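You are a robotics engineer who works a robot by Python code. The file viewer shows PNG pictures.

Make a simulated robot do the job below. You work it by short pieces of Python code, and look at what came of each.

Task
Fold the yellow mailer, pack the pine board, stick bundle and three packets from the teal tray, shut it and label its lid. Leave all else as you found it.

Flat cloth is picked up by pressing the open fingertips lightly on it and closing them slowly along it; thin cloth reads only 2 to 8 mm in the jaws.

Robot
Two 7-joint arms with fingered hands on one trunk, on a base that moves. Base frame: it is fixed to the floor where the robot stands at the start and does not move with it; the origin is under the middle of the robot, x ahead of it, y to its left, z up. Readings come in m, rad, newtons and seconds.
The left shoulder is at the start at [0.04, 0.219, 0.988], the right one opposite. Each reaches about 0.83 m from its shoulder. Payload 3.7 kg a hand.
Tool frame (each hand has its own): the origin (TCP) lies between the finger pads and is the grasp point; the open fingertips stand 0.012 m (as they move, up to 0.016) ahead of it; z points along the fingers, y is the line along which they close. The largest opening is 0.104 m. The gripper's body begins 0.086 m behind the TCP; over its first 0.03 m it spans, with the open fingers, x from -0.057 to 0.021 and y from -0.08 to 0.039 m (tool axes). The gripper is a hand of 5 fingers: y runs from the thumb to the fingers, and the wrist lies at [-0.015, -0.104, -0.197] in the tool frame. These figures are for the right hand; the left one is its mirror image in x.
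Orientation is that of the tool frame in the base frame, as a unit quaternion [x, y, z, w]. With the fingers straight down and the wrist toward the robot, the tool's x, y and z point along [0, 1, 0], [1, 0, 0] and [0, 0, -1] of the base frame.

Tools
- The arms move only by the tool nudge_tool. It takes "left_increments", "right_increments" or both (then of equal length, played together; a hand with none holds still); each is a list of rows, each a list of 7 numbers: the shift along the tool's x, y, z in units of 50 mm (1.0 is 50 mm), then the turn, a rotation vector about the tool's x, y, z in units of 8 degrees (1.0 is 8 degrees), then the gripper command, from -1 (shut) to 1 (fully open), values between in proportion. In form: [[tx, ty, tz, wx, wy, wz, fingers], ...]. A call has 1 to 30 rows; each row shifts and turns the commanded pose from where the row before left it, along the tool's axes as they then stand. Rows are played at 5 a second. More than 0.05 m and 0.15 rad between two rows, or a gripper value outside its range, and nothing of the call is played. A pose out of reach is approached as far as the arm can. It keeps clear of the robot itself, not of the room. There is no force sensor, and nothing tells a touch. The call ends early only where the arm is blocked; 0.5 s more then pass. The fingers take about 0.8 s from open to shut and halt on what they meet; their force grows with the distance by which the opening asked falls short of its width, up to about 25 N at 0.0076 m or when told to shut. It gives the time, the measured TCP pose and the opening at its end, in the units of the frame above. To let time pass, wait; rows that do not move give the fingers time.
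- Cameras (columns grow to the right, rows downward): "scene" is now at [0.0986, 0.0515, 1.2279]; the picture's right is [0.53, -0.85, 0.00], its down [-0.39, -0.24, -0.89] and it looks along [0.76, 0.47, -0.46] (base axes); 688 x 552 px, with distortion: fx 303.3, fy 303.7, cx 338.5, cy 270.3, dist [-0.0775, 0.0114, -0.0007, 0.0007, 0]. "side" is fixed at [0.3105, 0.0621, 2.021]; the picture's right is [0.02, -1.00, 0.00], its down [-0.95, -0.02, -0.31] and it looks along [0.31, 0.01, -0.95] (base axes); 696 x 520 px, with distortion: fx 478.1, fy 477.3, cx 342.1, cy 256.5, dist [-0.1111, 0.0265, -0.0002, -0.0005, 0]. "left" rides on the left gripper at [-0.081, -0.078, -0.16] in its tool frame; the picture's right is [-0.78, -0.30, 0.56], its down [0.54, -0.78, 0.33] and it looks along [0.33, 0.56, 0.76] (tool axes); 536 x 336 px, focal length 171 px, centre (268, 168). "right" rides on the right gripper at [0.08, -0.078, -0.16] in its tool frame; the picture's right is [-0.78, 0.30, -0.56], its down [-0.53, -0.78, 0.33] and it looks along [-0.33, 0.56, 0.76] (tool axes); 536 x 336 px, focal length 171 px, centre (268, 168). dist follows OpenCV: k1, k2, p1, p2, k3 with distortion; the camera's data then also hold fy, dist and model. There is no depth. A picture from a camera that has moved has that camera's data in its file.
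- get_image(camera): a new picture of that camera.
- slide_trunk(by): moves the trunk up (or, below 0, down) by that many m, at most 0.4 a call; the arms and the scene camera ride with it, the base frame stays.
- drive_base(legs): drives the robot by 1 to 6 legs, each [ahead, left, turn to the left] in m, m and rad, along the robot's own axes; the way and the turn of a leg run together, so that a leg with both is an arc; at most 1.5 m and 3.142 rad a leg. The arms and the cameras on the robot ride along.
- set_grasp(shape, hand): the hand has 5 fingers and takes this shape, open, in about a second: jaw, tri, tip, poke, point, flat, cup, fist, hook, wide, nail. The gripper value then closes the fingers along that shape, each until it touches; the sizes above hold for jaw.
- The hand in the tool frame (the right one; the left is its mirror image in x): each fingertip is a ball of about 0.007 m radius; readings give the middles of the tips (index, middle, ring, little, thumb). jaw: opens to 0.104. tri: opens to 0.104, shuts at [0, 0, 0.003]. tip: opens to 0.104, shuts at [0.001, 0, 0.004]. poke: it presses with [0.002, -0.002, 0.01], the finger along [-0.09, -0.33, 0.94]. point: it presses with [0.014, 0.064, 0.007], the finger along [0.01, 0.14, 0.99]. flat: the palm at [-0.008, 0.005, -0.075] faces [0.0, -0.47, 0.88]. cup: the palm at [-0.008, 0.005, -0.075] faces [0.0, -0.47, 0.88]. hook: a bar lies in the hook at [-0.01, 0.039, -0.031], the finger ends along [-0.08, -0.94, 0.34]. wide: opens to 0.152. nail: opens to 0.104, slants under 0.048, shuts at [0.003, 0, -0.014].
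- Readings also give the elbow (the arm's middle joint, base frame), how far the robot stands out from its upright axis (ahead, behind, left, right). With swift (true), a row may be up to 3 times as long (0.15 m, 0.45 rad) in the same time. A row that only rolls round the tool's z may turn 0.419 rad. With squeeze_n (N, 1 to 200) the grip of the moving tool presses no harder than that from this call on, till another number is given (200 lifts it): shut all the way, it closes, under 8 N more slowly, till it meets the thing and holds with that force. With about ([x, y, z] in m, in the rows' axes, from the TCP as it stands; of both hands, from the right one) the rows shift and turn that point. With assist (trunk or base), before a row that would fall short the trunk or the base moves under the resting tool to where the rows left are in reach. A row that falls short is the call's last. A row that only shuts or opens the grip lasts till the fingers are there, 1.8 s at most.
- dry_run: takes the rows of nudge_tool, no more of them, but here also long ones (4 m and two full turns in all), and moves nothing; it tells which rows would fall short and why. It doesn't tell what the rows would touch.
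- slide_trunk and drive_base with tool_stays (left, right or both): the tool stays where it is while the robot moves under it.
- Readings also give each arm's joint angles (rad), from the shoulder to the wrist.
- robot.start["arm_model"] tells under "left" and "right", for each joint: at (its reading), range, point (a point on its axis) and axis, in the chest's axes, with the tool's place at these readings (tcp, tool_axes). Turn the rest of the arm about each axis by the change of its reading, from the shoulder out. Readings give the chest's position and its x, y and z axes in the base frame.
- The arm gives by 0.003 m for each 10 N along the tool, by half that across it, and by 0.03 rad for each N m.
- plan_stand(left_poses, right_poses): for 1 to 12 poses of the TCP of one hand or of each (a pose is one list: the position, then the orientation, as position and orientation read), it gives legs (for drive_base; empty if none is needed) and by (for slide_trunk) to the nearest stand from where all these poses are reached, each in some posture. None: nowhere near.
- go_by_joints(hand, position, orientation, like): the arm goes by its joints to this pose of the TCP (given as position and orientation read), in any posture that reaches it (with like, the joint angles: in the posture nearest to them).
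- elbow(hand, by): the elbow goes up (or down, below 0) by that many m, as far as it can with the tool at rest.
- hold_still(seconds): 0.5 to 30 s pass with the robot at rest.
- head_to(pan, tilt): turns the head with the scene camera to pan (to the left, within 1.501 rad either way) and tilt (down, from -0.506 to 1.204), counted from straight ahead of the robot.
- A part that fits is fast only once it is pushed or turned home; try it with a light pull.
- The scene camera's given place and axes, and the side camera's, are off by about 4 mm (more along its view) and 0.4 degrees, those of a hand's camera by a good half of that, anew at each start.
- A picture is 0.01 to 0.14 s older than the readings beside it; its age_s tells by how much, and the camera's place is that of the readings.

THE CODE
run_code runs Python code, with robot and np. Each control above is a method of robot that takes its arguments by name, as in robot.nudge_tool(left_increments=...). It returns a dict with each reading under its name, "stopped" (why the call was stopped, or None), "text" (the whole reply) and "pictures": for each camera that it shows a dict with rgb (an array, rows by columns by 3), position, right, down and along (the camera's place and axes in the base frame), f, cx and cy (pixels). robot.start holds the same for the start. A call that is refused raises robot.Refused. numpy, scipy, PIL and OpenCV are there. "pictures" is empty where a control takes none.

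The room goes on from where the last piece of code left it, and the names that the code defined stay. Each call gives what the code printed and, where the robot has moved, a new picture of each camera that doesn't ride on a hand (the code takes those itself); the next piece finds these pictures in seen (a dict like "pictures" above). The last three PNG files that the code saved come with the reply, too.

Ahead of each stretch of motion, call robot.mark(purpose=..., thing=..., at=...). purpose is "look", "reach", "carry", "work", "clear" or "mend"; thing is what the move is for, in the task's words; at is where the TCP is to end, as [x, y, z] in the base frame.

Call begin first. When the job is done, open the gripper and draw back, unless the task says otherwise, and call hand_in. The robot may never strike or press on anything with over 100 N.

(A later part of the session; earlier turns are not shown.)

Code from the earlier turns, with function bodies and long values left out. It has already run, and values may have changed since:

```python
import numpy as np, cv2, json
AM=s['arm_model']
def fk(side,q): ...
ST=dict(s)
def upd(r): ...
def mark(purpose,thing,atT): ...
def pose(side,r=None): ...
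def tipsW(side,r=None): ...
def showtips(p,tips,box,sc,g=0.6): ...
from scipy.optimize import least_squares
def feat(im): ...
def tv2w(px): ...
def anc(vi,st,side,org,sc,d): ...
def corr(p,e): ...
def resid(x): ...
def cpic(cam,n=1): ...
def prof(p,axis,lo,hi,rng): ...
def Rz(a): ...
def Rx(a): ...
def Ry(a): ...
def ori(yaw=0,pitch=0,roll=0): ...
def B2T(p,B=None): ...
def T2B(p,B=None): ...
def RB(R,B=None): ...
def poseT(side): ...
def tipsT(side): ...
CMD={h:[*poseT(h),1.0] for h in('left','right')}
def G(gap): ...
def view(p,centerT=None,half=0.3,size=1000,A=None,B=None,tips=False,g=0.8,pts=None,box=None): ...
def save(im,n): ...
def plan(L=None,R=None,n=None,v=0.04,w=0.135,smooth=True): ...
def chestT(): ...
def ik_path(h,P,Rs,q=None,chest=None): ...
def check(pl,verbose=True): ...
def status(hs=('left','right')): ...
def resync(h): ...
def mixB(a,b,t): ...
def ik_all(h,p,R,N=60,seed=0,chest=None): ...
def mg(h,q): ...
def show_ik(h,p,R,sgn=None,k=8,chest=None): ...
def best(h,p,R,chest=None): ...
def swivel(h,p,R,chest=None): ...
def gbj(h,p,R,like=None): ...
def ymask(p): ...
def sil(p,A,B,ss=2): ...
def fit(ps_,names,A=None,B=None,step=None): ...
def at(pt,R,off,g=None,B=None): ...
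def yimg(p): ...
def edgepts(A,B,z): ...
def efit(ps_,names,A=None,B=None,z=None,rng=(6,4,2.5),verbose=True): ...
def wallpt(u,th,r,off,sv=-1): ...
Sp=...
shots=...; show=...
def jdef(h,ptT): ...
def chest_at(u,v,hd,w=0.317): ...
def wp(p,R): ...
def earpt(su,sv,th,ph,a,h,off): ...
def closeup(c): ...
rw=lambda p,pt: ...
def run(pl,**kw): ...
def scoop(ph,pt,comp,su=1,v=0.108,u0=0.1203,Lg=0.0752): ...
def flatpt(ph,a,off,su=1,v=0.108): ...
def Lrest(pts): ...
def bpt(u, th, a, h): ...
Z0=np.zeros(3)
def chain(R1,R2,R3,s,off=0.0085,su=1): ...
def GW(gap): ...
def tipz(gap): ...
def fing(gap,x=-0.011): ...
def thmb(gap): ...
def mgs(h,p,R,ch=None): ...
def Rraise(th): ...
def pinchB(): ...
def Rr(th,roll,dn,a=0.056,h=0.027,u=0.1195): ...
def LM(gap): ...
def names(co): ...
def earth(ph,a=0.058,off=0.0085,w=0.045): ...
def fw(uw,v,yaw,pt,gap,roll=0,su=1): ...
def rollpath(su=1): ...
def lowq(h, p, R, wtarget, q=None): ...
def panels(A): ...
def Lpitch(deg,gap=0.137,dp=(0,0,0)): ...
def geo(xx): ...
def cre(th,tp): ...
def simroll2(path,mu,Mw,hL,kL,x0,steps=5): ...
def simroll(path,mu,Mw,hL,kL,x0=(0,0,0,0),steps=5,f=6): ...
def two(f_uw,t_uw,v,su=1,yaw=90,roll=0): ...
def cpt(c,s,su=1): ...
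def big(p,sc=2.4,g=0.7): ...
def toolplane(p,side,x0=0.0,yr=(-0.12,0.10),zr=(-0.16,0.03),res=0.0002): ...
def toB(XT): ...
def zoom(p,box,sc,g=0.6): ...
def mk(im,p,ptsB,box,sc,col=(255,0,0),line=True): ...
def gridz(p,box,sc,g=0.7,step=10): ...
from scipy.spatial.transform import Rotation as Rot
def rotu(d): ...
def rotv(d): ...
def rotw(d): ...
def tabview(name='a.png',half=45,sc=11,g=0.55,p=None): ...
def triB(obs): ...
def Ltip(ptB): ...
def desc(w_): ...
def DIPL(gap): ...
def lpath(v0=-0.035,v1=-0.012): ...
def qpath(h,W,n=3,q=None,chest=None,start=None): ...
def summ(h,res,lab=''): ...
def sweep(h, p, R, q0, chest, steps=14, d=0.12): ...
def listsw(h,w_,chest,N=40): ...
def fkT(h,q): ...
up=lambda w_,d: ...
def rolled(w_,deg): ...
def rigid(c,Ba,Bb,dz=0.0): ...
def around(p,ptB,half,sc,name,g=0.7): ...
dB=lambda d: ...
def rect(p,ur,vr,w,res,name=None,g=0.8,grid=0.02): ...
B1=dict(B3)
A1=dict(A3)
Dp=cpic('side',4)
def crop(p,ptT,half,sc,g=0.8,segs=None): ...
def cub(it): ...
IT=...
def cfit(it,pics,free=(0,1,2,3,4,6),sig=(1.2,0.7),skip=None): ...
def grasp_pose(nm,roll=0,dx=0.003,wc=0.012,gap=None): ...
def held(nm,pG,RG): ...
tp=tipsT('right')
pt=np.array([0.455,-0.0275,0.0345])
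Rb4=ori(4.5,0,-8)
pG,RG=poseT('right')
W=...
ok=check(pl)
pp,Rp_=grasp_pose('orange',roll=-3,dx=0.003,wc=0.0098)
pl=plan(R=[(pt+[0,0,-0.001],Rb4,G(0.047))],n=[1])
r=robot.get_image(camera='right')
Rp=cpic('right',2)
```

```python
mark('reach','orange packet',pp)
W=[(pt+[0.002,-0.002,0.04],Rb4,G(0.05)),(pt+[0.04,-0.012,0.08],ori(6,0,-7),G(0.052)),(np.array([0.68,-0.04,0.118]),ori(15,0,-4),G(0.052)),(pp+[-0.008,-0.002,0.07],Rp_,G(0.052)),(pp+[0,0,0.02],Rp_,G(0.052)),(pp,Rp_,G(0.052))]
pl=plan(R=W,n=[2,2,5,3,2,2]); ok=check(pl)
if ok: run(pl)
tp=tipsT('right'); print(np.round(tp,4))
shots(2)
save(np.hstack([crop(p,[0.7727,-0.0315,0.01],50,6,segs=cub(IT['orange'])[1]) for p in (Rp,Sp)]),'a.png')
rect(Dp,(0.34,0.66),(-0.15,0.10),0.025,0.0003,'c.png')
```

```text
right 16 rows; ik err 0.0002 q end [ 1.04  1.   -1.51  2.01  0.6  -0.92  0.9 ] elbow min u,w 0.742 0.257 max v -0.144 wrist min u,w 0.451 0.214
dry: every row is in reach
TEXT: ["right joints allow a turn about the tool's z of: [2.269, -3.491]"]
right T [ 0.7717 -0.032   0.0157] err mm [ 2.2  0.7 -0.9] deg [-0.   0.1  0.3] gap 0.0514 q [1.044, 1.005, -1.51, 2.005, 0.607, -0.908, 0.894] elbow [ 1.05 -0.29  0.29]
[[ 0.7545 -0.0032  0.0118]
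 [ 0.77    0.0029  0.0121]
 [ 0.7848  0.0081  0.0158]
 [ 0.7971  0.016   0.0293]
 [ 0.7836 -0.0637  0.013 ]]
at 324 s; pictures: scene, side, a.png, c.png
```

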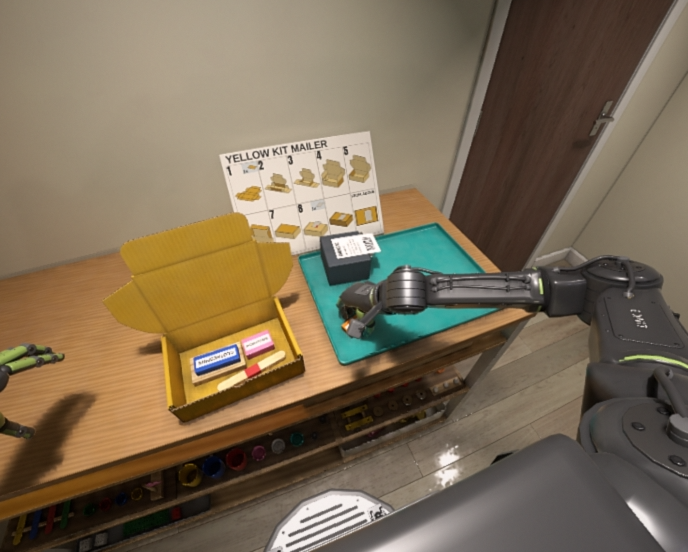

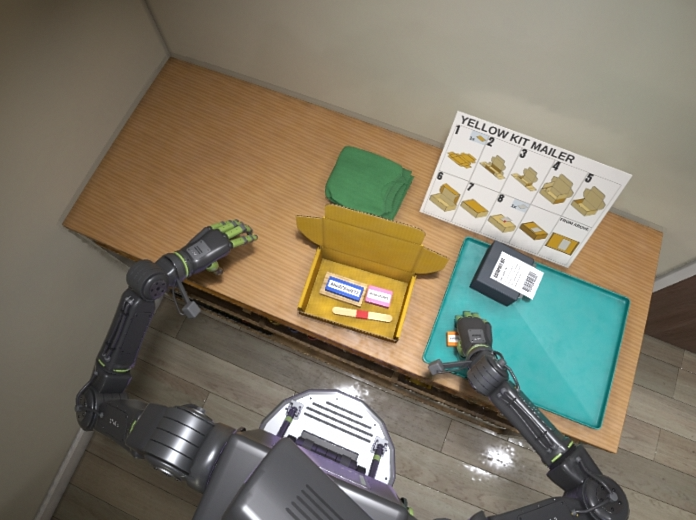

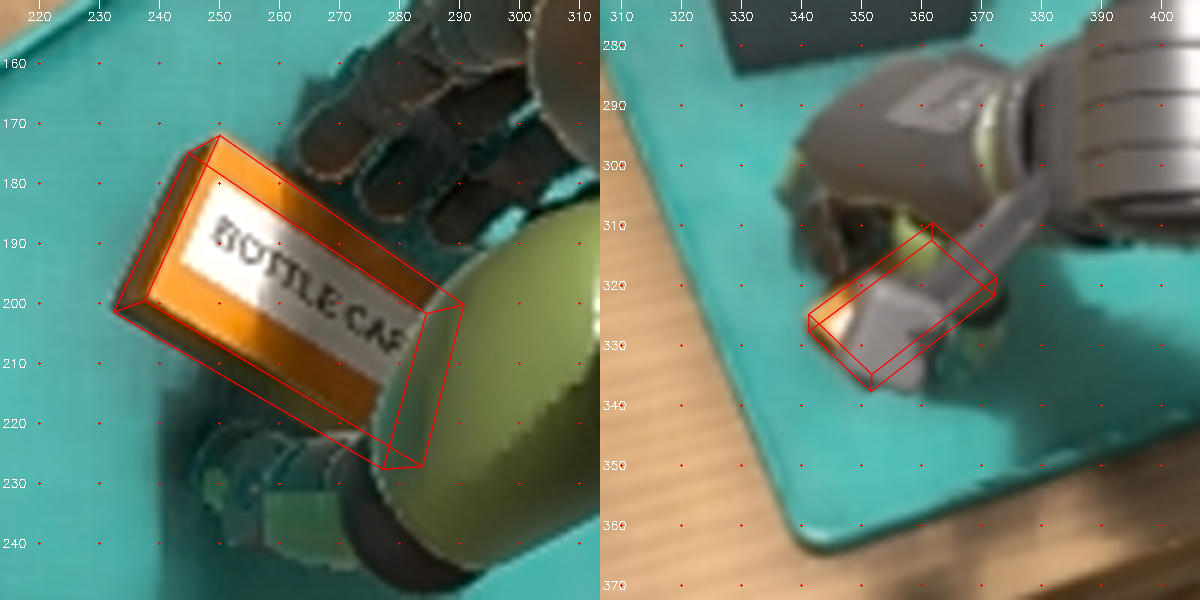

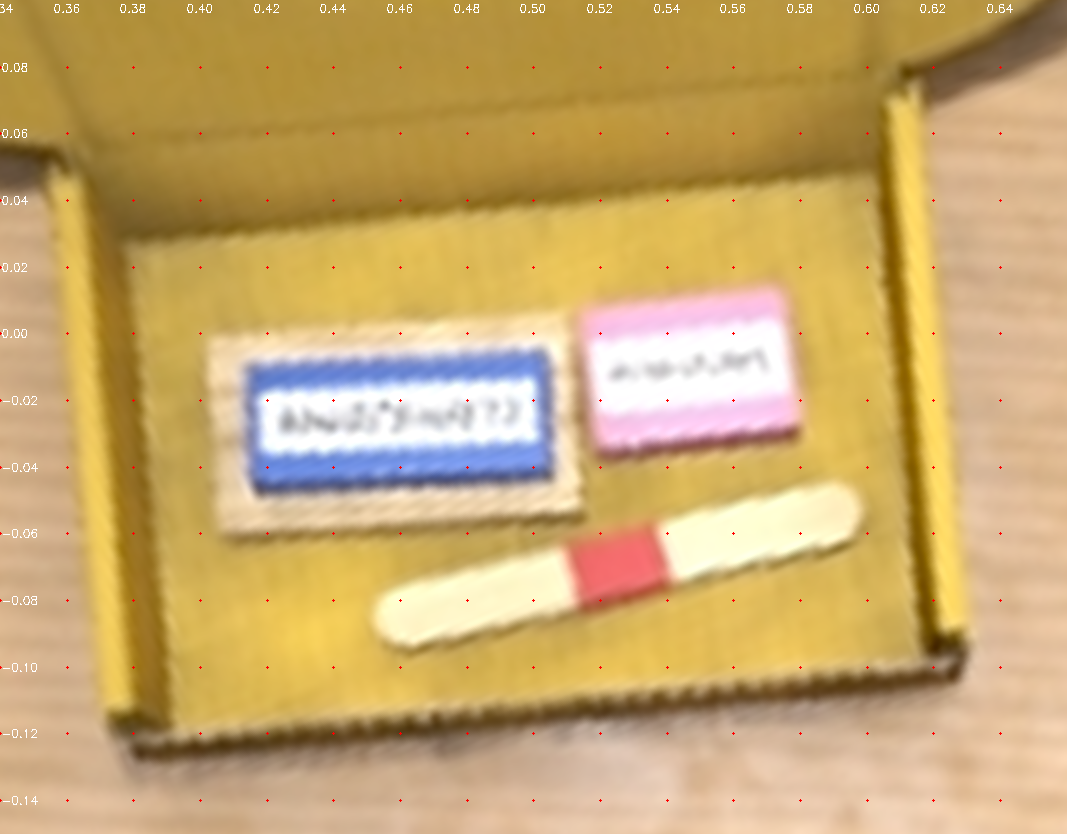

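```python
pp=pp+[0,0,-0.0018]
pt=np.array([0.5445,-0.012,0.0342]); Rb4=ori(7,0,-3)
mark('carry','orange packet',pt)
pl=plan(R=[(pp,Rp_,G(0.044)),(pp,Rp_,G(0.024))],n=[1,1]); run(pl,squeeze_n=8)
print(np.round(tipsT('right'),4)); pG,RG=poseT('right')
assert 0.028<ST['right_finger_gap']<0.04
W=[(pp+[-0.004,0,0.05],Rp_,None),(np.array([0.70,-0.032,0.108]),ori(14,0,-3),None),(pt+[0.012,-0.008,0.075],Rb4,None)]
pl=plan(R=W,n=[3,3,5]); ok=check(pl)
if ok: run(pl)
print(ST['right_fingertips'])
if ST['right_finger_gap']>0.028:
    pl=plan(R=[(pt+[0,0,0.018],Rb4,None),(pt,Rb4,None)],n=[2,2]); run(pl)
print(np.round([T2B(x) for x in held('orange',pG,RG)[0]],3)[:4]); print(ST['right_fingertips'])
shots(2); save(crop(Rp,pt,70,7,segs=held('orange',pG,RG)[1]),'a.png')
```

```text
TEXT: ["right joints allow a turn about the tool's z of: [2.269, -3.491]"]
right T [ 0.7709 -0.03    0.0147] err mm [ 1.3  2.7 -0.1] deg [0.4 0.2 0.1] gap 0.0399 q [1.042, 1.004, -1.508, 2.0, 0.602, -0.902, 0.895] elbow [ 1.05 -0.29  0.29]
[[ 0.756  -0.0071  0.0101]
 [ 0.7722 -0.0017  0.012 ]
 [ 0.7865  0.0042  0.0164]
 [ 0.7985  0.0099  0.029 ]
 [ 0.7777 -0.0495  0.0124]]
right 11 rows; ik err 0.0002 q end [ 1.24  0.29 -1.46  1.85  0.63 -1.59  1.35] elbow min u,w 0.865 0.283 max v -0.155 wrist min u,w 0.574 0.213
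dry: every row is in reach
TEXT: ["right joints allow a turn about the tool's z of: [2.094, -3.665]"]
right T [ 0.5579 -0.0176  0.1062] err mm [ 1.4  2.4 -3. ] deg [-0.1 -0.4  0.1] gap 0.0335 q [1.239, 0.298, -1.459, 1.85, 0.625, -1.585, 1.339] elbow [ 0.87 -0.16  0.28]
[[0.0063, 0.024, 0.0044], [-0.0111, 0.0244, 0.0039], [-0.027, 0.0235, 0.0005], [-0.0429, 0.0201, -0.0118], [0.0009, -0.0215, 0.0022]]
TEXT: ["right joints allow a turn about the tool's z of: [1.92, -2.618]"]
right T [ 0.5439 -0.0105  0.0348] err mm [-0.6  1.5  0.6] deg [0.3 0.2 0.1] gap 0.0319 q [1.134, 0.251, -1.546, 1.705, 0.494, -1.44, 1.365] elbow [ 0.85 -0.17  0.25]
[[ 0.019 -0.002  0.024]
 [ 0.085  0.     0.024]
 [ 0.084  0.036  0.023]
 [ 0.018  0.034  0.024]]
[[0.0053, 0.0237, 0.0031], [-0.0111, 0.0244, 0.0039], [-0.0264, 0.023, 0.0013], [-0.0429, 0.0201, -0.0118], [0.0006, -0.0211, 0.0029]]
at 328 s; pictures: scene, side, a.png
```

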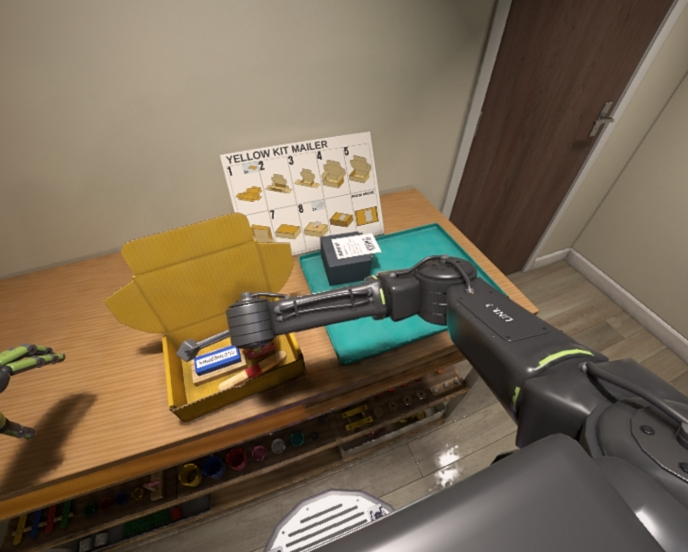

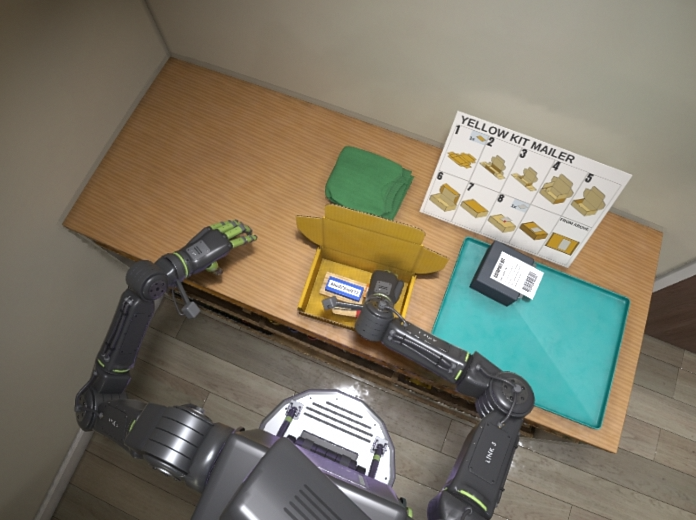

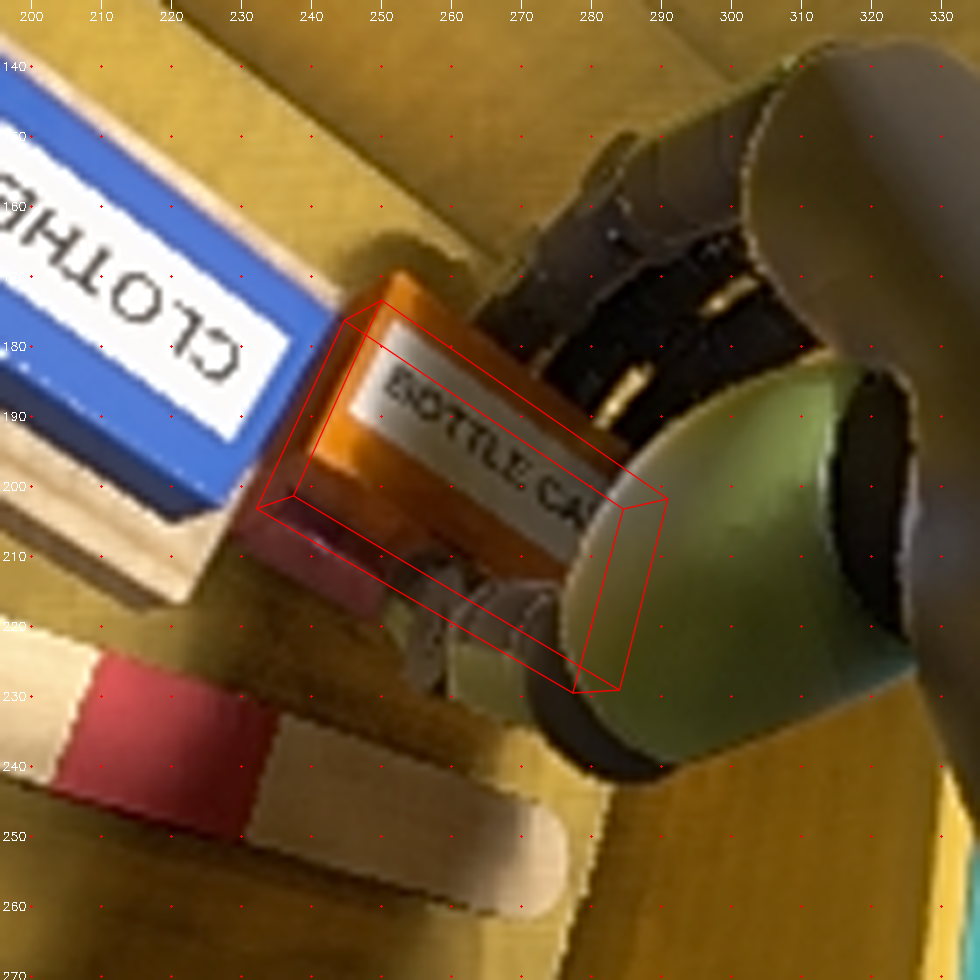

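```python
shots(3)
A2,B2,z2=efit([Sp,Dp,Rp],['u','v','yaw','F','Bk','Lid','Tk','DR','DL'],A=A1,B=B1)
PN=panels(A2)
print(PN.keys())
for k in PN:
    if k in('Lid','Tk','DR','F','Bk','lid','tuck'): print(k,np.round(PN[k],4))
show(A2,B2,'RSD',tips=False)
```

```text
efit [ 0.4964 -0.0317  0.    ] 5.5 z 0.0015 {'F': 86.2, 'Bk': 95.8, 'Lid': -14.8, 'Tk': 2.8, 'DR': -6.4, 'DL': -4.9} n [370, 411, 255] med 0.8
dict_keys(['base', 'F', 'FR', 'FL', 'Bk', 'BR', 'BL', 'Lid', 'Tk', 'DR', 'R1', 'R2', 'R3', 'DL', 'L1', 'L2', 'L3'])
F [[-0.1203 -0.0793  0.    ]
 [ 0.1203 -0.0793  0.    ]
 [ 0.1203 -0.0841  0.0731]
 [-0.1203 -0.0841  0.0731]]
Bk [[-0.1203  0.0793  0.    ]
 [ 0.1203  0.0793  0.    ]
 [ 0.1203  0.0719  0.0729]
 [-0.1203  0.0719  0.0729]]
Lid [[-0.1125  0.0719  0.0729]
 [ 0.1125  0.0719  0.0729]
 [ 0.1125  0.0961  0.2258]
 [-0.1125  0.0961  0.2258]]
Tk [[-0.108   0.0961  0.2258]
 [ 0.108   0.0961  0.2258]
 [ 0.107   0.1018  0.2781]
 [ 0.102   0.1029  0.288 ]
 [ 0.09    0.1035  0.293 ]
 [-0.09    0.1035  0.293 ]
 [-0.102   0.1029  0.288 ]
 [-0.107   0.1018  0.2781]]
DR [[0.1125 0.0721 0.0743]
 [0.1249 0.0742 0.079 ]
 [0.1398 0.0776 0.0896]
 [0.1597 0.0834 0.112 ]
 [0.1761 0.0898 0.1403]
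 [0.1761 0.0986 0.1957]
 [0.1125 0.095  0.2185]]
at 328 s; pictures: a.png, b.png, c.png
```

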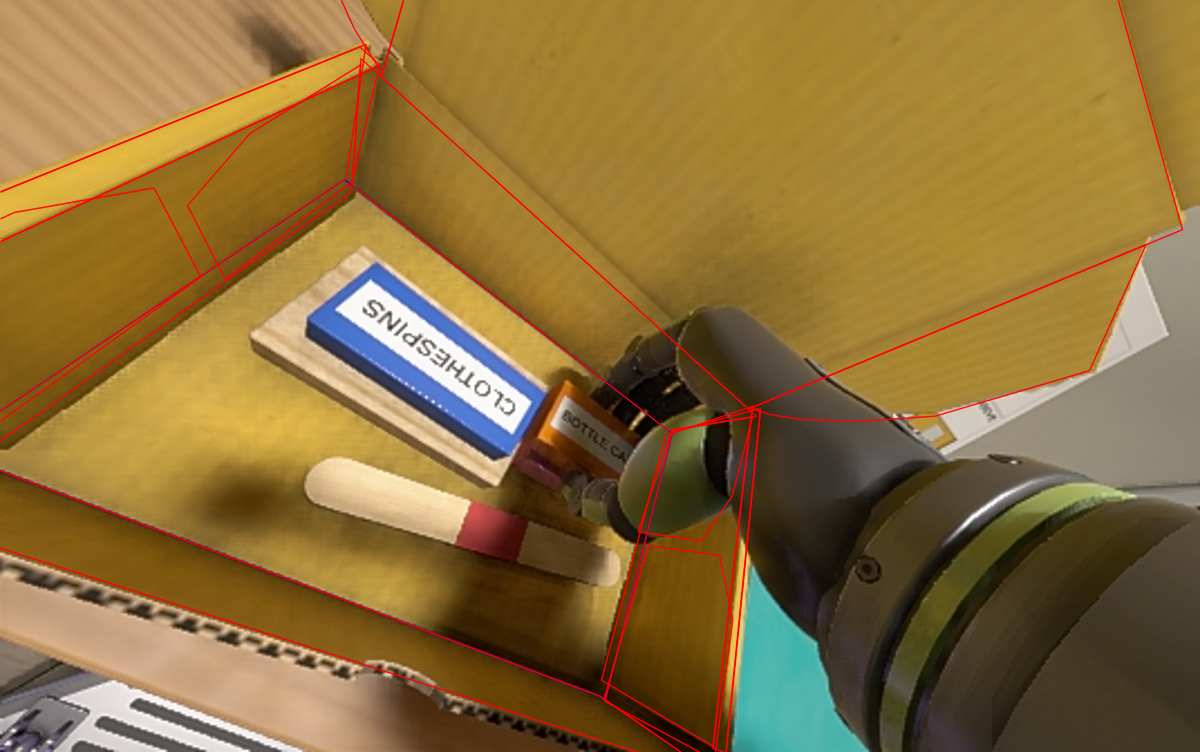

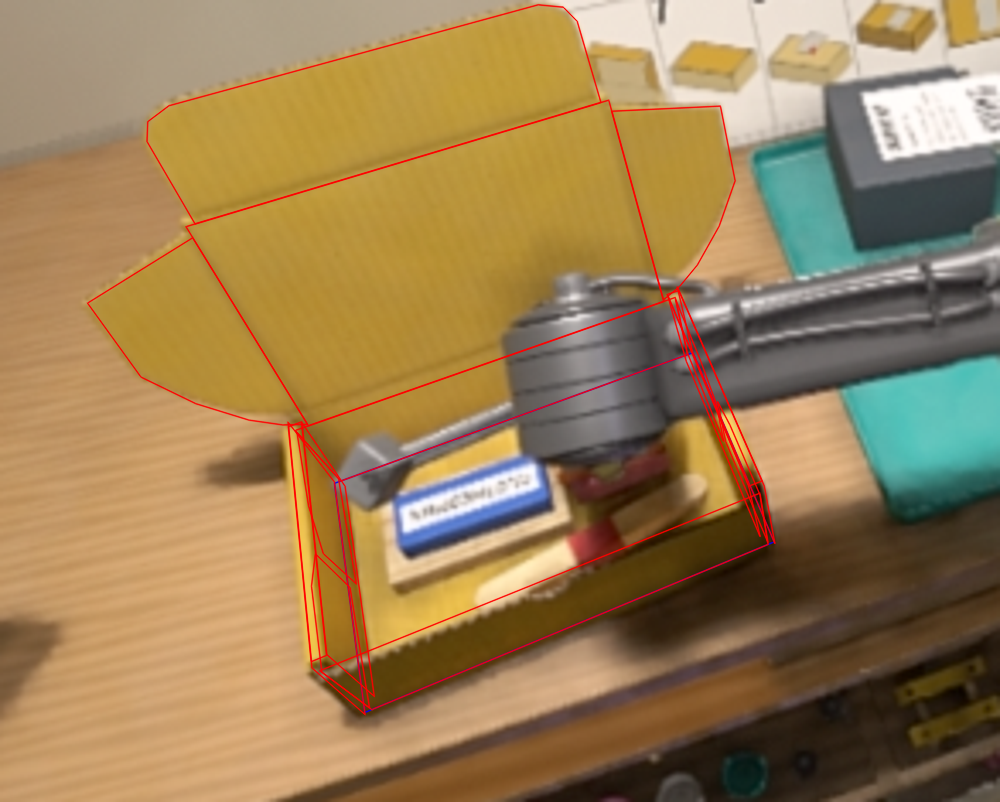

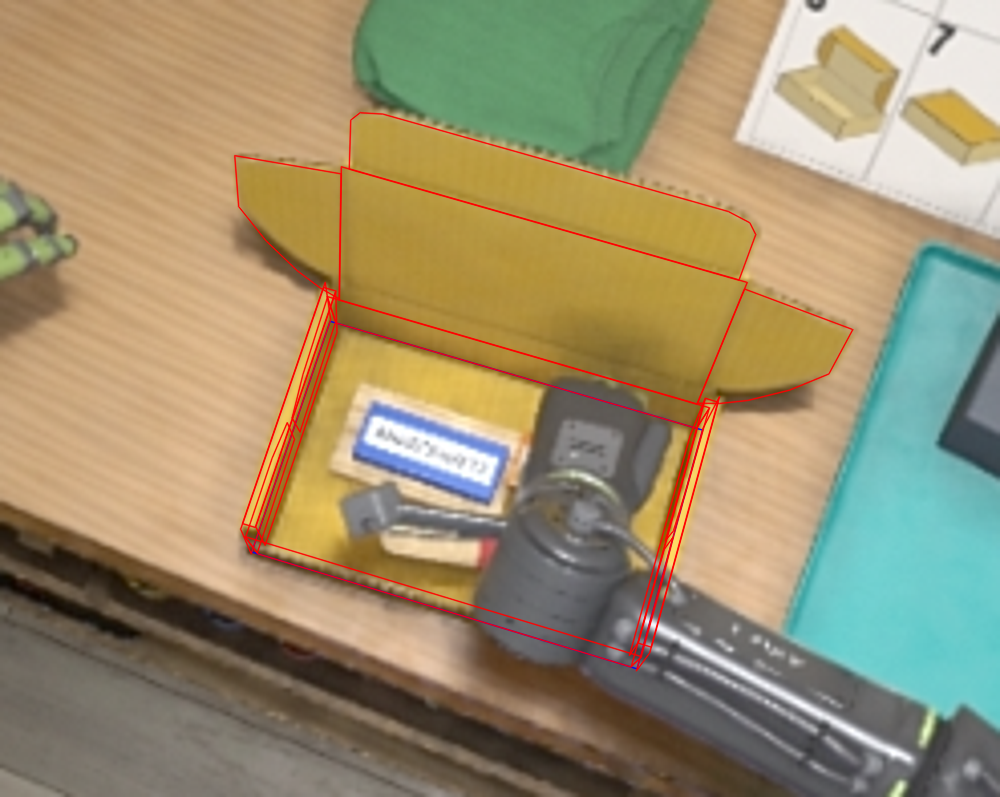

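```python
A2,B2,z2=efit([Sp,Dp,Rp],['u','v','yaw','F','Bk'],A=A1,B=B1)
sn=lambda a:np.sin(np.radians(a)); cs=lambda a:np.cos(np.radians(a))
def hinge(lam): return np.array([0,np.interp(lam,[-5,30],[0.0857,0.0805]),0.0745])
def e_s(lam): return np.array([0,-sn(lam),cs(lam)])
def e_n(lam): return np.array([0,-cs(lam),-sn(lam)])
def tuckpt(lam,th,d,u=0,off=0): return hinge(lam)+0.155*e_s(lam)+d*e_s(lam+th)-off*e_n(lam+th)+[u,0,0]
def flappt(su,lam,th,d,s): return hinge(lam)+s*e_s(lam)+d*sn(th)*e_n(lam)+[su*(0.1125+d*cs(th)),0,0]
def hs(su,psi,tau):
    y=np.array([su,0,0.]); z=np.array([0,cs(tau),-sn(tau)]); return Rz(su*psi)@np.stack([np.cross(y,z),y,z],1)
PINCH=np.array([0,0,0.004])
def tk(lam,phi,pitch,g,u=0.03,d=0.05): return at(tuckpt(lam,phi-lam,d,u),ori(0,pitch),PINCH,g)
def fl(su,lam,th,psi,tau,g,d=0.042,s=0.114,back=0): return at(flappt(su,lam,th,d,s),hs(su,psi,tau),PINCH+[0,0,back],g)
WA=[at([0.045,0.01,0.11],ori(0,4),Z0,0),at([0.03,0.03,0.27],ori(0,18),Z0,0),at([0.03,0.1,0.315],ori(0,18),Z0,0),tk(-5,-5,18,0)]+[tk(-5+3*(ph+5)/120,ph,18+max(0,ph-10)*64/105,-1) for ph in (15,40,65,90,115)]
res,P=qpath('right',WA); Q=summ('right',res,'tuck')
print(np.round(Q[::6],2))
qR=Q[-1]
def flapseq(su):
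    return [fl(su,-5,0,72,10,0,back=0.045),fl(su,-5,0,72,10,0)]+[fl(su,-5+8*th/95,th,np.interp(th,[0,18,95],[72,72,28]),10+5*th/95,-1) for th in (18,45,70,95)]+[fl(su,l,95,28,np.interp(l,[3,50],[15,25]),-1) for l in (20,35,50)]
mid=at([0.13,-0.02,0.22],Rot.from_matrix([ori(0,82),hs(1,72,10)]).mean().as_matrix(),Z0,0)
res,P=qpath('right',[at([0.04,-0.02,0.225],ori(0,78),Z0,0),mid]+flapseq(1),q=qR,start=WA[-1][:2]); Q=summ('right',res,'flap'); print(np.round(Q[::6],2)); print(np.round(res[-1][2],2),np.round(res[-1][3],3))
res,P=qpath('left',flapseq(-1)); Q=summ('left',res,'flap'); print(np.round(Q[::6],2)); print(np.round(res[-1][2],2),np.round(res[-1][3],3))
```

```text
efit [ 0.4964 -0.0317  0.    ] 5.56 z 0.0015 {'F': 86.3, 'Bk': 85.8} n [369, 393, 267] med 0.91
tuck right err 0.0002 margins [1.42 0.53 0.52 0.47 1.95 0.14 1.12] |q6|min 1.48 elbow u [0.82 0.86] v max -0.13 w [0.26 0.38] wrist w min 0.13 qend [ 1.2   0.13 -2.04  1.73 -0.91 -1.87  1.89]
[[ 1.15  0.25 -1.53  1.74  0.5  -1.48  1.38]
 [ 1.3   0.25 -1.42  1.91  0.54 -1.66  1.43]
 [ 1.48  0.2  -1.34  1.93  0.58 -1.75  1.41]
 [ 1.53  0.15 -1.27  1.65  0.61 -1.6   1.23]
 [ 1.47  0.2  -1.36  1.83  0.44 -1.63  1.36]
 [ 1.39  0.22 -1.64  2.04 -0.12 -1.73  1.6 ]
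 [ 1.27  0.17 -1.95  1.91 -0.68 -1.83  1.79]]
flap right err 0.0002 margins [1.6  0.55 0.52 0.15 1.87 0.06 0.  ] |q6|min 0.08 elbow u [0.82 1.05] v max -0.16 w [0.19 0.33] wrist w min 0.14 qend [ 0.87  0.45 -1.7   2.2  -0.41 -1.88  2.94]
[[ 1.19  0.15 -2.03  1.8  -0.93 -1.89  1.84]
 [ 1.19  0.32 -2.    2.14 -0.88 -1.91  1.9 ]
 [ 1.31  0.62 -2.04  2.33 -0.71 -1.65  2.4 ]
 [ 1.36  0.92 -1.95  2.25 -0.62 -1.06  2.87]
 [ 0.92  1.01 -1.31  1.94 -0.48 -0.3   3.  ]
 [ 0.93  0.88 -1.3   1.8  -0.38 -0.19  3.  ]
 [ 0.96  0.87 -1.44  2.08 -0.37 -0.78  2.99]
 [ 0.98  0.58 -1.56  2.16 -0.38 -1.53  2.97]
 [ 0.94  0.46 -1.64  2.2  -0.39 -1.84  2.95]]
[ 0.91 -0.23  0.19] [ 0.623 -0.273  0.187]
flap left err 0.0001 margins [0.67 0.04 2.05 0.08 1.37 0.98 1.59] |q6|min 0.67 elbow u [0.11 0.47] v max -0.40 w [0.06 0.18] wrist w min 0.19 qend [-0.48 -0.36 -0.08  2.41 -0.49 -0.67  1.41]
[[-0.27  0.83  0.51  2.09  1.36 -1.03 -0.31]
 [-0.11  0.77  0.41  1.96  1.46 -1.01 -0.02]
 [-0.01  0.66  0.35  1.87  1.49 -0.94  0.29]
 [ 0.05  0.52  0.29  1.83  1.44 -0.84  0.65]
 [ 0.05  0.46  0.2   1.91  1.28 -0.79  0.75]
 [-0.09  0.06  0.21  2.27  0.44 -0.84  1.15]
 [-0.18 -0.36 -0.02  2.34 -0.4  -0.76  1.4 ]
 [-0.41 -0.36 -0.08  2.43 -0.46 -0.72  1.4 ]]
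[ 0.47 -0.57  0.11] [ 0.413 -0.292  0.187]
at 328 s; pictures: none, as the robot has not moved
```

```python
def ik_elb(h,p,R,ew,q0,chest=None):
    cp,cR=chest or chestT(); rg=np.array(AM[h]['range']); pc=cR.T@(p-cp); Rc=cR.T@R
    def f(q):
        t,Rr,pts,ax=fk(h,q); return np.r_[pc-t,0.2*Rot.from_matrix(Rc@Rr.T).as_rotvec(),0.05*((cR@pts[3]+cp)[2]-ew)]
    o=least_squares(f,np.clip(q0,rg[:,0]+1e-3,rg[:,1]-1e-3),bounds=(rg[:,0],rg[:,1])); t,Rr,pts,ax=fk(h,o.x)
    return o.x,np.linalg.norm(o.fun[:6]),cR@pts[3]+cp
qn=np.array(ST['right_joint angles'])
for nm,w_ in (('hover',WA[2]),('tuck0',WA[3]),('tuck65',WA[6]),('tuck115',WA[8]),('mid',mid),('flap pre',flapseq(1)[0]),('flap0',flapseq(1)[1]),('flap95',flapseq(1)[5]),('flap end',flapseq(1)[-1])):
    q=qn.copy(); print(nm)
    for ew in (0.35,0.3,0.25,0.2,0.15,0.11):
        q,e,el=ik_elb('right',w_[0],w_[1],ew,q); print('   ',np.round(q,2),'err %.4f'%e,np.round(el,2))
```

```text
hover
    [ 1.44  0.11 -1.13  1.64  0.52 -1.68  1.12] err 0.0000 [ 0.81 -0.13  0.35]
    [ 1.27  0.   -0.92  1.64  0.3  -1.76  0.92] err 0.0000 [ 0.78 -0.14  0.3 ]
    [ 1.08 -0.19 -0.66  1.64 -0.01 -1.8   0.62] err 0.0000 [ 0.72 -0.17  0.25]
    [ 0.94 -0.4  -0.44  1.64 -0.31 -1.76  0.35] err 0.0001 [ 0.66 -0.21  0.23]
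    [ 0.94 -0.4  -0.44  1.64 -0.31 -1.76  0.35] err 0.0003 [ 0.66 -0.21  0.23]
    [ 0.94 -0.4  -0.44  1.64 -0.31 -1.76  0.35] err 0.0004 [ 0.66 -0.21  0.23]
tuck0
    [ 1.45  0.15 -1.25  1.66  0.54 -1.6   1.21] err 0.0000 [ 0.82 -0.14  0.35]
    [ 1.28  0.07 -1.04  1.66  0.35 -1.69  1.03] err 0.0000 [ 0.8  -0.14  0.3 ]
    [ 1.1  -0.07 -0.82  1.66  0.11 -1.74  0.79] err 0.0000 [ 0.76 -0.16  0.25]
    [ 0.85 -0.39 -0.46  1.66 -0.34 -1.69  0.34] err 0.0000 [ 0.66 -0.22  0.2 ]
    [ 0.84 -0.4  -0.45  1.66 -0.34 -1.69  0.34] err 0.0002 [ 0.66 -0.22  0.2 ]
    [ 0.84 -0.4  -0.45  1.66 -0.35 -1.69  0.34] err 0.0003 [ 0.66 -0.22  0.2 ]
tuck65
    [ 1.48  0.2  -1.8   2.04 -0.13 -1.77  1.76] err 0.0000 [ 0.84 -0.14  0.35]
    [ 1.31  0.22 -1.65  2.04 -0.26 -1.74  1.58] err 0.0000 [ 0.84 -0.15  0.3 ]
    [ 1.13  0.22 -1.48  2.04 -0.39 -1.68  1.4 ] err 0.0000 [ 0.84 -0.17  0.25]
    [ 0.94  0.19 -1.31  2.04 -0.51 -1.59  1.21] err 0.0000 [ 0.83 -0.19  0.2 ]
    [ 0.72  0.11 -1.12  2.04 -0.63 -1.45  1.  ] err 0.0000 [ 0.81 -0.23  0.15]
    [ 0.5  -0.03 -0.93  2.04 -0.73 -1.28  0.78] err 0.0000 [ 0.77 -0.29  0.11]
tuck115
    [ 1.35  0.04 -2.22  1.73 -0.72 -2.01  2.02] err 0.0003 [ 0.79 -0.14  0.3 ]
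    [ 1.35  0.04 -2.21  1.73 -0.72 -2.01  2.02] err 0.0000 [ 0.79 -0.14  0.3 ]
    [ 1.17  0.15 -2.    1.73 -0.96 -1.84  1.86] err 0.0000 [ 0.82 -0.16  0.25]
    [ 0.97  0.21 -1.77  1.73 -1.15 -1.64  1.75] err 0.0000 [ 0.84 -0.19  0.2 ]
    [ 0.73  0.23 -1.51  1.73 -1.34 -1.41  1.67] err 0.0000 [ 0.85 -0.24  0.15]
    [ 0.51  0.19 -1.25  1.73 -1.52 -1.17  1.64] err 0.0000 [ 0.83 -0.29  0.11]
mid
    [ 1.49  0.67 -2.21  2.36 -0.64 -1.59  2.68] err 0.0000 [ 0.98 -0.19  0.35]
    [ 1.25  0.77 -1.95  2.36 -0.7  -1.45  2.51] err 0.0000 [ 1.   -0.22  0.3 ]
    [ 0.97  0.82 -1.64  2.36 -0.74 -1.31  2.35] err 0.0000 [ 1.01 -0.26  0.25]
    [ 0.67  0.8  -1.31  2.36 -0.75 -1.15  2.17] err 0.0000 [ 1.01 -0.3   0.2 ]
    [ 0.37  0.7  -0.99  2.36 -0.73 -0.98  1.96] err 0.0000 [ 0.98 -0.35  0.15]
    [ 0.15  0.55 -0.74  2.36 -0.66 -0.82  1.71] err 0.0000 [ 0.95 -0.39  0.11]
flap pre
    [ 0.88  0.98 -1.21  1.81 -0.37 -0.09  3.  ] err 0.0005 [ 1.05 -0.3   0.27]
    [ 0.87  0.98 -1.21  1.81 -0.37 -0.08  3.  ] err 0.0002 [ 1.05 -0.3   0.26]
    [ 0.79  0.96 -1.09  1.81  0.27 -0.08  2.32] err 0.0000 [ 1.04 -0.31  0.25]
    [ 0.54  0.84 -0.73  1.81  1.15 -0.24  1.28] err 0.0000 [ 1.02 -0.32  0.2 ]
    [ 0.38  0.65 -0.42  1.81  1.23 -0.46  1.02] err 0.0000 [ 0.98 -0.34  0.15]
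    [ 0.3   0.42 -0.17  1.81  1.18 -0.7   0.85] err 0.0000 [ 0.92 -0.35  0.11]
flap0
    [ 0.94  0.87 -1.29  1.77 -0.38 -0.18  3.  ] err 0.0006 [ 1.02 -0.27  0.26]
    [ 0.93  0.87 -1.29  1.77 -0.38 -0.18  3.  ] err 0.0003 [ 1.02 -0.27  0.26]
    [ 0.9   0.86 -1.25  1.77 -0.29 -0.17  2.89] err 0.0000 [ 1.02 -0.27  0.25]
    [ 0.65  0.77 -0.89  1.77  0.67 -0.22  1.76] err 0.0000 [ 1.  -0.3  0.2]
    [ 0.46  0.6  -0.57  1.77  1.   -0.4   1.22] err 0.0000 [ 0.96 -0.32  0.15]
    [ 0.35  0.38 -0.3   1.77  1.05 -0.62  0.95] err 0.0000 [ 0.91 -0.33  0.11]
flap95
    [ 1.03  0.46 -1.62  2.12 -0.35 -1.75  3.  ] err 0.0005 [ 0.92 -0.2   0.23]
    [ 1.03  0.46 -1.61  2.12 -0.35 -1.75  3.  ] err 0.0003 [ 0.92 -0.2   0.23]
    [ 1.03  0.46 -1.61  2.12 -0.35 -1.75  3.  ] err 0.0001 [ 0.91 -0.2   0.23]
    [ 0.9   0.45 -1.48  2.12 -0.43 -1.7   2.88] err 0.0000 [ 0.91 -0.22  0.2 ]
    [ 0.66  0.41 -1.24  2.12 -0.56 -1.59  2.68] err 0.0000 [ 0.9  -0.26  0.15]
    [ 0.45  0.31 -1.02  2.12 -0.67 -1.45  2.48] err 0.0000 [ 0.87 -0.31  0.11]
flap end
    [ 0.94  0.44 -1.76  2.2  -0.36 -1.91  3.  ] err 0.0006 [ 0.91 -0.22  0.2 ]
    [ 0.93  0.44 -1.76  2.2  -0.37 -1.91  3.  ] err 0.0004 [ 0.91 -0.22  0.2 ]
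    [ 0.93  0.44 -1.76  2.2  -0.37 -1.91  3.  ] err 0.0002 [ 0.91 -0.22  0.2 ]
    [ 0.92  0.44 -1.75  2.2  -0.38 -1.9   2.99] err 0.0000 [ 0.91 -0.22  0.2 ]
    [ 0.66  0.45 -1.49  2.2  -0.55 -1.79  2.75] err 0.0000 [ 0.91 -0.27  0.15]
    [ 0.41  0.41 -1.25  2.2  -0.69 -1.64  2.55] err 0.0000 [ 0.9  -0.33  0.11]
at 328 s; pictures: none, as the robot has not moved
```

```python
def ik_elu(h,p,R,sw,q0,chest=None):
    # sw: elbow's outward offset from the shoulder (m)
    cp,cR=chest or chestT(); rg=np.array(AM[h]['range']); pc=cR.T@(p-cp); Rc=cR.T@R; su=1 if h=='right' else -1
    def f(q):
        t,Rr,pts,ax=fk(h,q); return np.r_[pc-t,0.2*Rot.from_matrix(Rc@Rr.T).as_rotvec(),0.05*(su*(cR@(pts[3]-pts[1]))[0]-sw)]
    o=least_squares(f,np.clip(q0,rg[:,0]+1e-3,rg[:,1]-1e-3),bounds=(rg[:,0],rg[:,1])); t,Rr,pts,ax=fk(h,o.x)
    return o.x,np.linalg.norm(o.fun[:6]),cR@pts[3]+cp
for lab,ch in (('now',None),('centred',chest_at(0.515,-0.52,0,w=0.38))):
  print('=====',lab)
  for h,su in (('left',-1),('right',1)):
    for sw in (0.06,0.13):
        q=np.array([0.1,0.4,0.2,1.9,1.2,-0.8,0.8]); print(h,sw)
        for i,w_ in enumerate(flapseq(su)):
            q,e,el=ik_elu(h,w_[0],w_[1],sw,q,ch)
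            if i in(0,1,3,4,5,8): print('   ',i,np.round(q,2),'err %.4f'%e,np.round(el,2))
```

```text
===== now
left 0.06
    0 [ 0.23  0.16  0.58  1.83  1.2  -1.25  0.53] err 0.0000 [ 0.29 -0.36  0.08]
    1 [ 0.2   0.16  0.42  1.84  1.16 -1.1   0.58] err 0.0000 [ 0.29 -0.37  0.08]
    3 [-0.05  0.17  0.26  2.18  0.72 -0.84  1.03] err 0.0000 [ 0.29 -0.45  0.07]
    4 [-0.14  0.19  0.01  2.33  0.01 -0.81  1.61] err 0.0000 [ 0.29 -0.47  0.07]
    5 [-0.08  0.21 -0.32  2.34 -0.62 -1.08  2.08] err 0.0000 [ 0.29 -0.46  0.07]
    8 [-0.35  0.21 -0.37  2.41 -0.76 -1.06  2.08] err 0.0000 [ 0.29 -0.54  0.08]
left 0.13
    0 [ 0.1   0.4   0.38  1.83  1.36 -0.97  0.62] err 0.0000 [ 0.22 -0.4   0.1 ]
    1 [ 0.11  0.41  0.23  1.84  1.28 -0.84  0.69] err 0.0000 [ 0.22 -0.4   0.1 ]
    3 [-0.1   0.41  0.12  2.18  0.61 -0.68  1.33] err 0.0000 [ 0.22 -0.46  0.09]
    4 [-0.13  0.43 -0.12  2.33 -0.15 -0.83  1.97] err 0.0000 [ 0.22 -0.47  0.09]
    5 [ 0.03  0.45 -0.49  2.34 -0.63 -1.24  2.33] err 0.0000 [ 0.22 -0.42  0.09]
    8 [-0.22  0.45 -0.55  2.41 -0.76 -1.26  2.31] err 0.0000 [ 0.22 -0.5   0.1 ]
right 0.06
    0 [ 0.28  0.19  0.04  1.81  1.1  -0.94  0.7 ] err 0.0000 [ 0.85 -0.35  0.09]
    1 [ 0.31  0.2  -0.11  1.77  1.02 -0.8   0.79] err 0.0000 [ 0.85 -0.34  0.09]
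    3 [ 0.14  0.21 -0.27  2.08  0.31 -0.74  1.41] err 0.0000 [ 0.85 -0.39  0.08]
    4 [ 0.14  0.22 -0.54  2.17 -0.36 -0.92  1.98] err 0.0000 [ 0.85 -0.39  0.08]
    5 [ 0.34  0.24 -0.91  2.12 -0.71 -1.36  2.38] err 0.0000 [ 0.85 -0.33  0.09]
    8 [ 0.08  0.24 -0.93  2.2  -0.83 -1.38  2.28] err 0.0000 [ 0.85 -0.41  0.07]
right 0.13
    0 [ 0.3   0.43 -0.18  1.81  1.18 -0.69  0.86] err 0.0000 [ 0.92 -0.35  0.11]
    1 [ 0.37  0.44 -0.36  1.77  1.05 -0.56  1.01] err 0.0000 [ 0.92 -0.33  0.12]
    3 [ 0.24  0.45 -0.48  2.08  0.13 -0.68  1.83] err 0.0000 [ 0.92 -0.37  0.1 ]
    4 [ 0.34  0.47 -0.8   2.17 -0.41 -1.05  2.35] err 0.0000 [ 0.92 -0.34  0.11]
    5 [ 0.99  0.46 -1.57  2.12 -0.38 -1.74  2.97] err 0.0000 [ 0.92 -0.21  0.22]
    8 [ 0.74  0.46 -1.57  2.2  -0.5  -1.83  2.82] err 0.0000 [ 0.91 -0.25  0.17]
===== centred
left 0.06
    0 [ 0.23  0.17  0.36  1.84  1.11 -1.06  0.63] err 0.0000 [ 0.24 -0.39  0.08]
    1 [ 0.23  0.18  0.2   1.82  1.04 -0.93  0.7 ] err 0.0000 [ 0.24 -0.39  0.08]
    3 [ 0.04  0.19  0.03  2.13  0.43 -0.78  1.27] err 0.0000 [ 0.24 -0.45  0.07]
    4 [ 0.01  0.2  -0.24  2.24 -0.27 -0.88  1.85] err 0.0000 [ 0.24 -0.46  0.07]
    5 [ 0.13  0.22 -0.57  2.2  -0.74 -1.25  2.24] err 0.0000 [ 0.24 -0.42  0.07]
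    8 [-0.1   0.23 -0.63  2.27 -0.85 -1.28  2.2 ] err 0.0000 [ 0.24 -0.5   0.07]
left 0.13
    0 [ 0.16  0.41  0.16  1.84  1.22 -0.81  0.77] err 0.0000 [ 0.17 -0.41  0.1 ]
    1 [ 0.21  0.42 -0.    1.82  1.11 -0.69  0.87] err 0.0000 [ 0.17 -0.4   0.1 ]
    3 [ 0.05  0.43 -0.14  2.13  0.28 -0.68  1.64] err 0.0000 [ 0.17 -0.45  0.09]
    4 [ 0.09  0.45 -0.42  2.24 -0.36 -0.97  2.18] err 0.0000 [ 0.17 -0.43  0.09]
    5 [ 0.35  0.47 -0.84  2.2  -0.65 -1.47  2.51] err 0.0000 [ 0.17 -0.37  0.11]
    8 [ 0.15  0.47 -0.91  2.27 -0.75 -1.55  2.46] err 0.0000 [ 0.17 -0.42  0.1 ]
right 0.06
    0 [ 0.39  0.18  0.21  1.63  1.19 -1.08  0.54] err 0.0000 [ 0.8  -0.34  0.1 ]
    1 [ 0.39  0.19  0.05  1.62  1.16 -0.93  0.6 ] err 0.0000 [ 0.8  -0.34  0.1 ]
    3 [ 0.18  0.2  -0.07  1.98  0.6  -0.78  1.13] err 0.0000 [ 0.8  -0.41  0.08]
    4 [ 0.12  0.21 -0.3   2.12 -0.08 -0.82  1.73] err 0.0000 [ 0.8  -0.42  0.07]
    5 [ 0.22  0.23 -0.61  2.13 -0.59 -1.14  2.19] err 0.0000 [ 0.8  -0.4   0.08]
    8 [-0.04  0.23 -0.61  2.23 -0.68 -1.15  2.09] err 0.0000 [ 0.8  -0.48  0.07]
right 0.13
    0 [ 0.37  0.43 -0.04  1.63  1.37 -0.82  0.63] err 0.0000 [ 0.87 -0.36  0.12]
    1 [ 0.41  0.44 -0.21  1.62  1.31 -0.68  0.72] err 0.0000 [ 0.87 -0.35  0.12]
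    3 [ 0.22  0.44 -0.27  1.98  0.49 -0.64  1.48] err 0.0000 [ 0.87 -0.4   0.1 ]
    4 [ 0.23  0.45 -0.5   2.12 -0.2  -0.86  2.11] err 0.0000 [ 0.87 -0.4   0.1 ]
    5 [ 0.46  0.47 -0.91  2.13 -0.53 -1.33  2.51] err 0.0000 [ 0.87 -0.34  0.13]
    8 [ 0.2   0.47 -0.89  2.23 -0.63 -1.37  2.39] err 0.0000 [ 0.87 -0.41  0.1 ]
at 328 s; pictures: none, as the robot has not moved
```

```python
BOX=dict(p=np.array([0.496,-0.0328,0.]),yaw=5.4); B1=dict(BOX); A1=dict(A1); A1['F']=86.3; A1['Bk']=85.3
mark('clear','orange packet',pt+[0,0,0.07])
pl=plan(R=[(CMD['right'][0],Rb4,G(0.047))],n=[1]); run(pl)
assert ST['right_finger_gap']>0.042
g5=G(0.046)
w0=tk(-5,-5,18,g5)
mark('reach',"lid's tuck flap",w0[0])
W=[at([0.049,0.014,0.085],ori(1,2,-2),Z0,g5),at([0.036,0.022,0.24],ori(0,14),Z0,g5),at([0.03,0.05,0.316],ori(0,18),Z0,g5),at([0.03,0.097,0.314],ori(0,18),Z0,g5),w0]
pl=plan(R=W,n=[2,4,3,3,2]); ok=check(pl)
if ok: run(pl)
print(np.round([T2B(x) for x in tipsT('right')],4))
shots(2); show(A1,B1,'RS',tips=True)
rect(Dp,(0.34,0.66),(-0.15,0.10),0.03,0.0003,'c.png')
```

```text
TEXT: ["right joints allow a turn about the tool's z of: [1.92, -2.618]"]
right T [ 0.5443 -0.0113  0.0317] err mm [-0.2  0.7 -2.5] deg [-0.1  0.1 -0. ] gap 0.0475 q [1.129, 0.253, -1.55, 1.703, 0.492, -1.438, 1.367] elbow [ 0.85 -0.17  0.25]
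right 14 rows; ik err 0.0002 q end [ 1.49  0.17 -1.3   1.66  0.58 -1.57  1.24] elbow min u,w 0.823 0.249 max v -0.133 wrist min u,w 0.546 0.232
dry: every row is in reach
TEXT: ["right joints allow a turn about the tool's z of: [1.745, -2.443]"]
right T [0.5179 0.0718 0.277 ] err mm [ 1.6 -0.1 -5.5] deg [-0.1  0.1 -0. ] gap 0.0476 q [1.52, 0.192, -1.349, 1.677, 0.607, -1.543, 1.29] elbow [ 0.83 -0.14  0.37]
[[0.0257 0.1319 0.2835]
 [0.0423 0.1322 0.2831]
 [0.0587 0.1318 0.2851]
 [0.0744 0.1292 0.2976]
 [0.0309 0.0735 0.2639]]
at 333 s; pictures: scene, side, a.png, b.png, c.png
```

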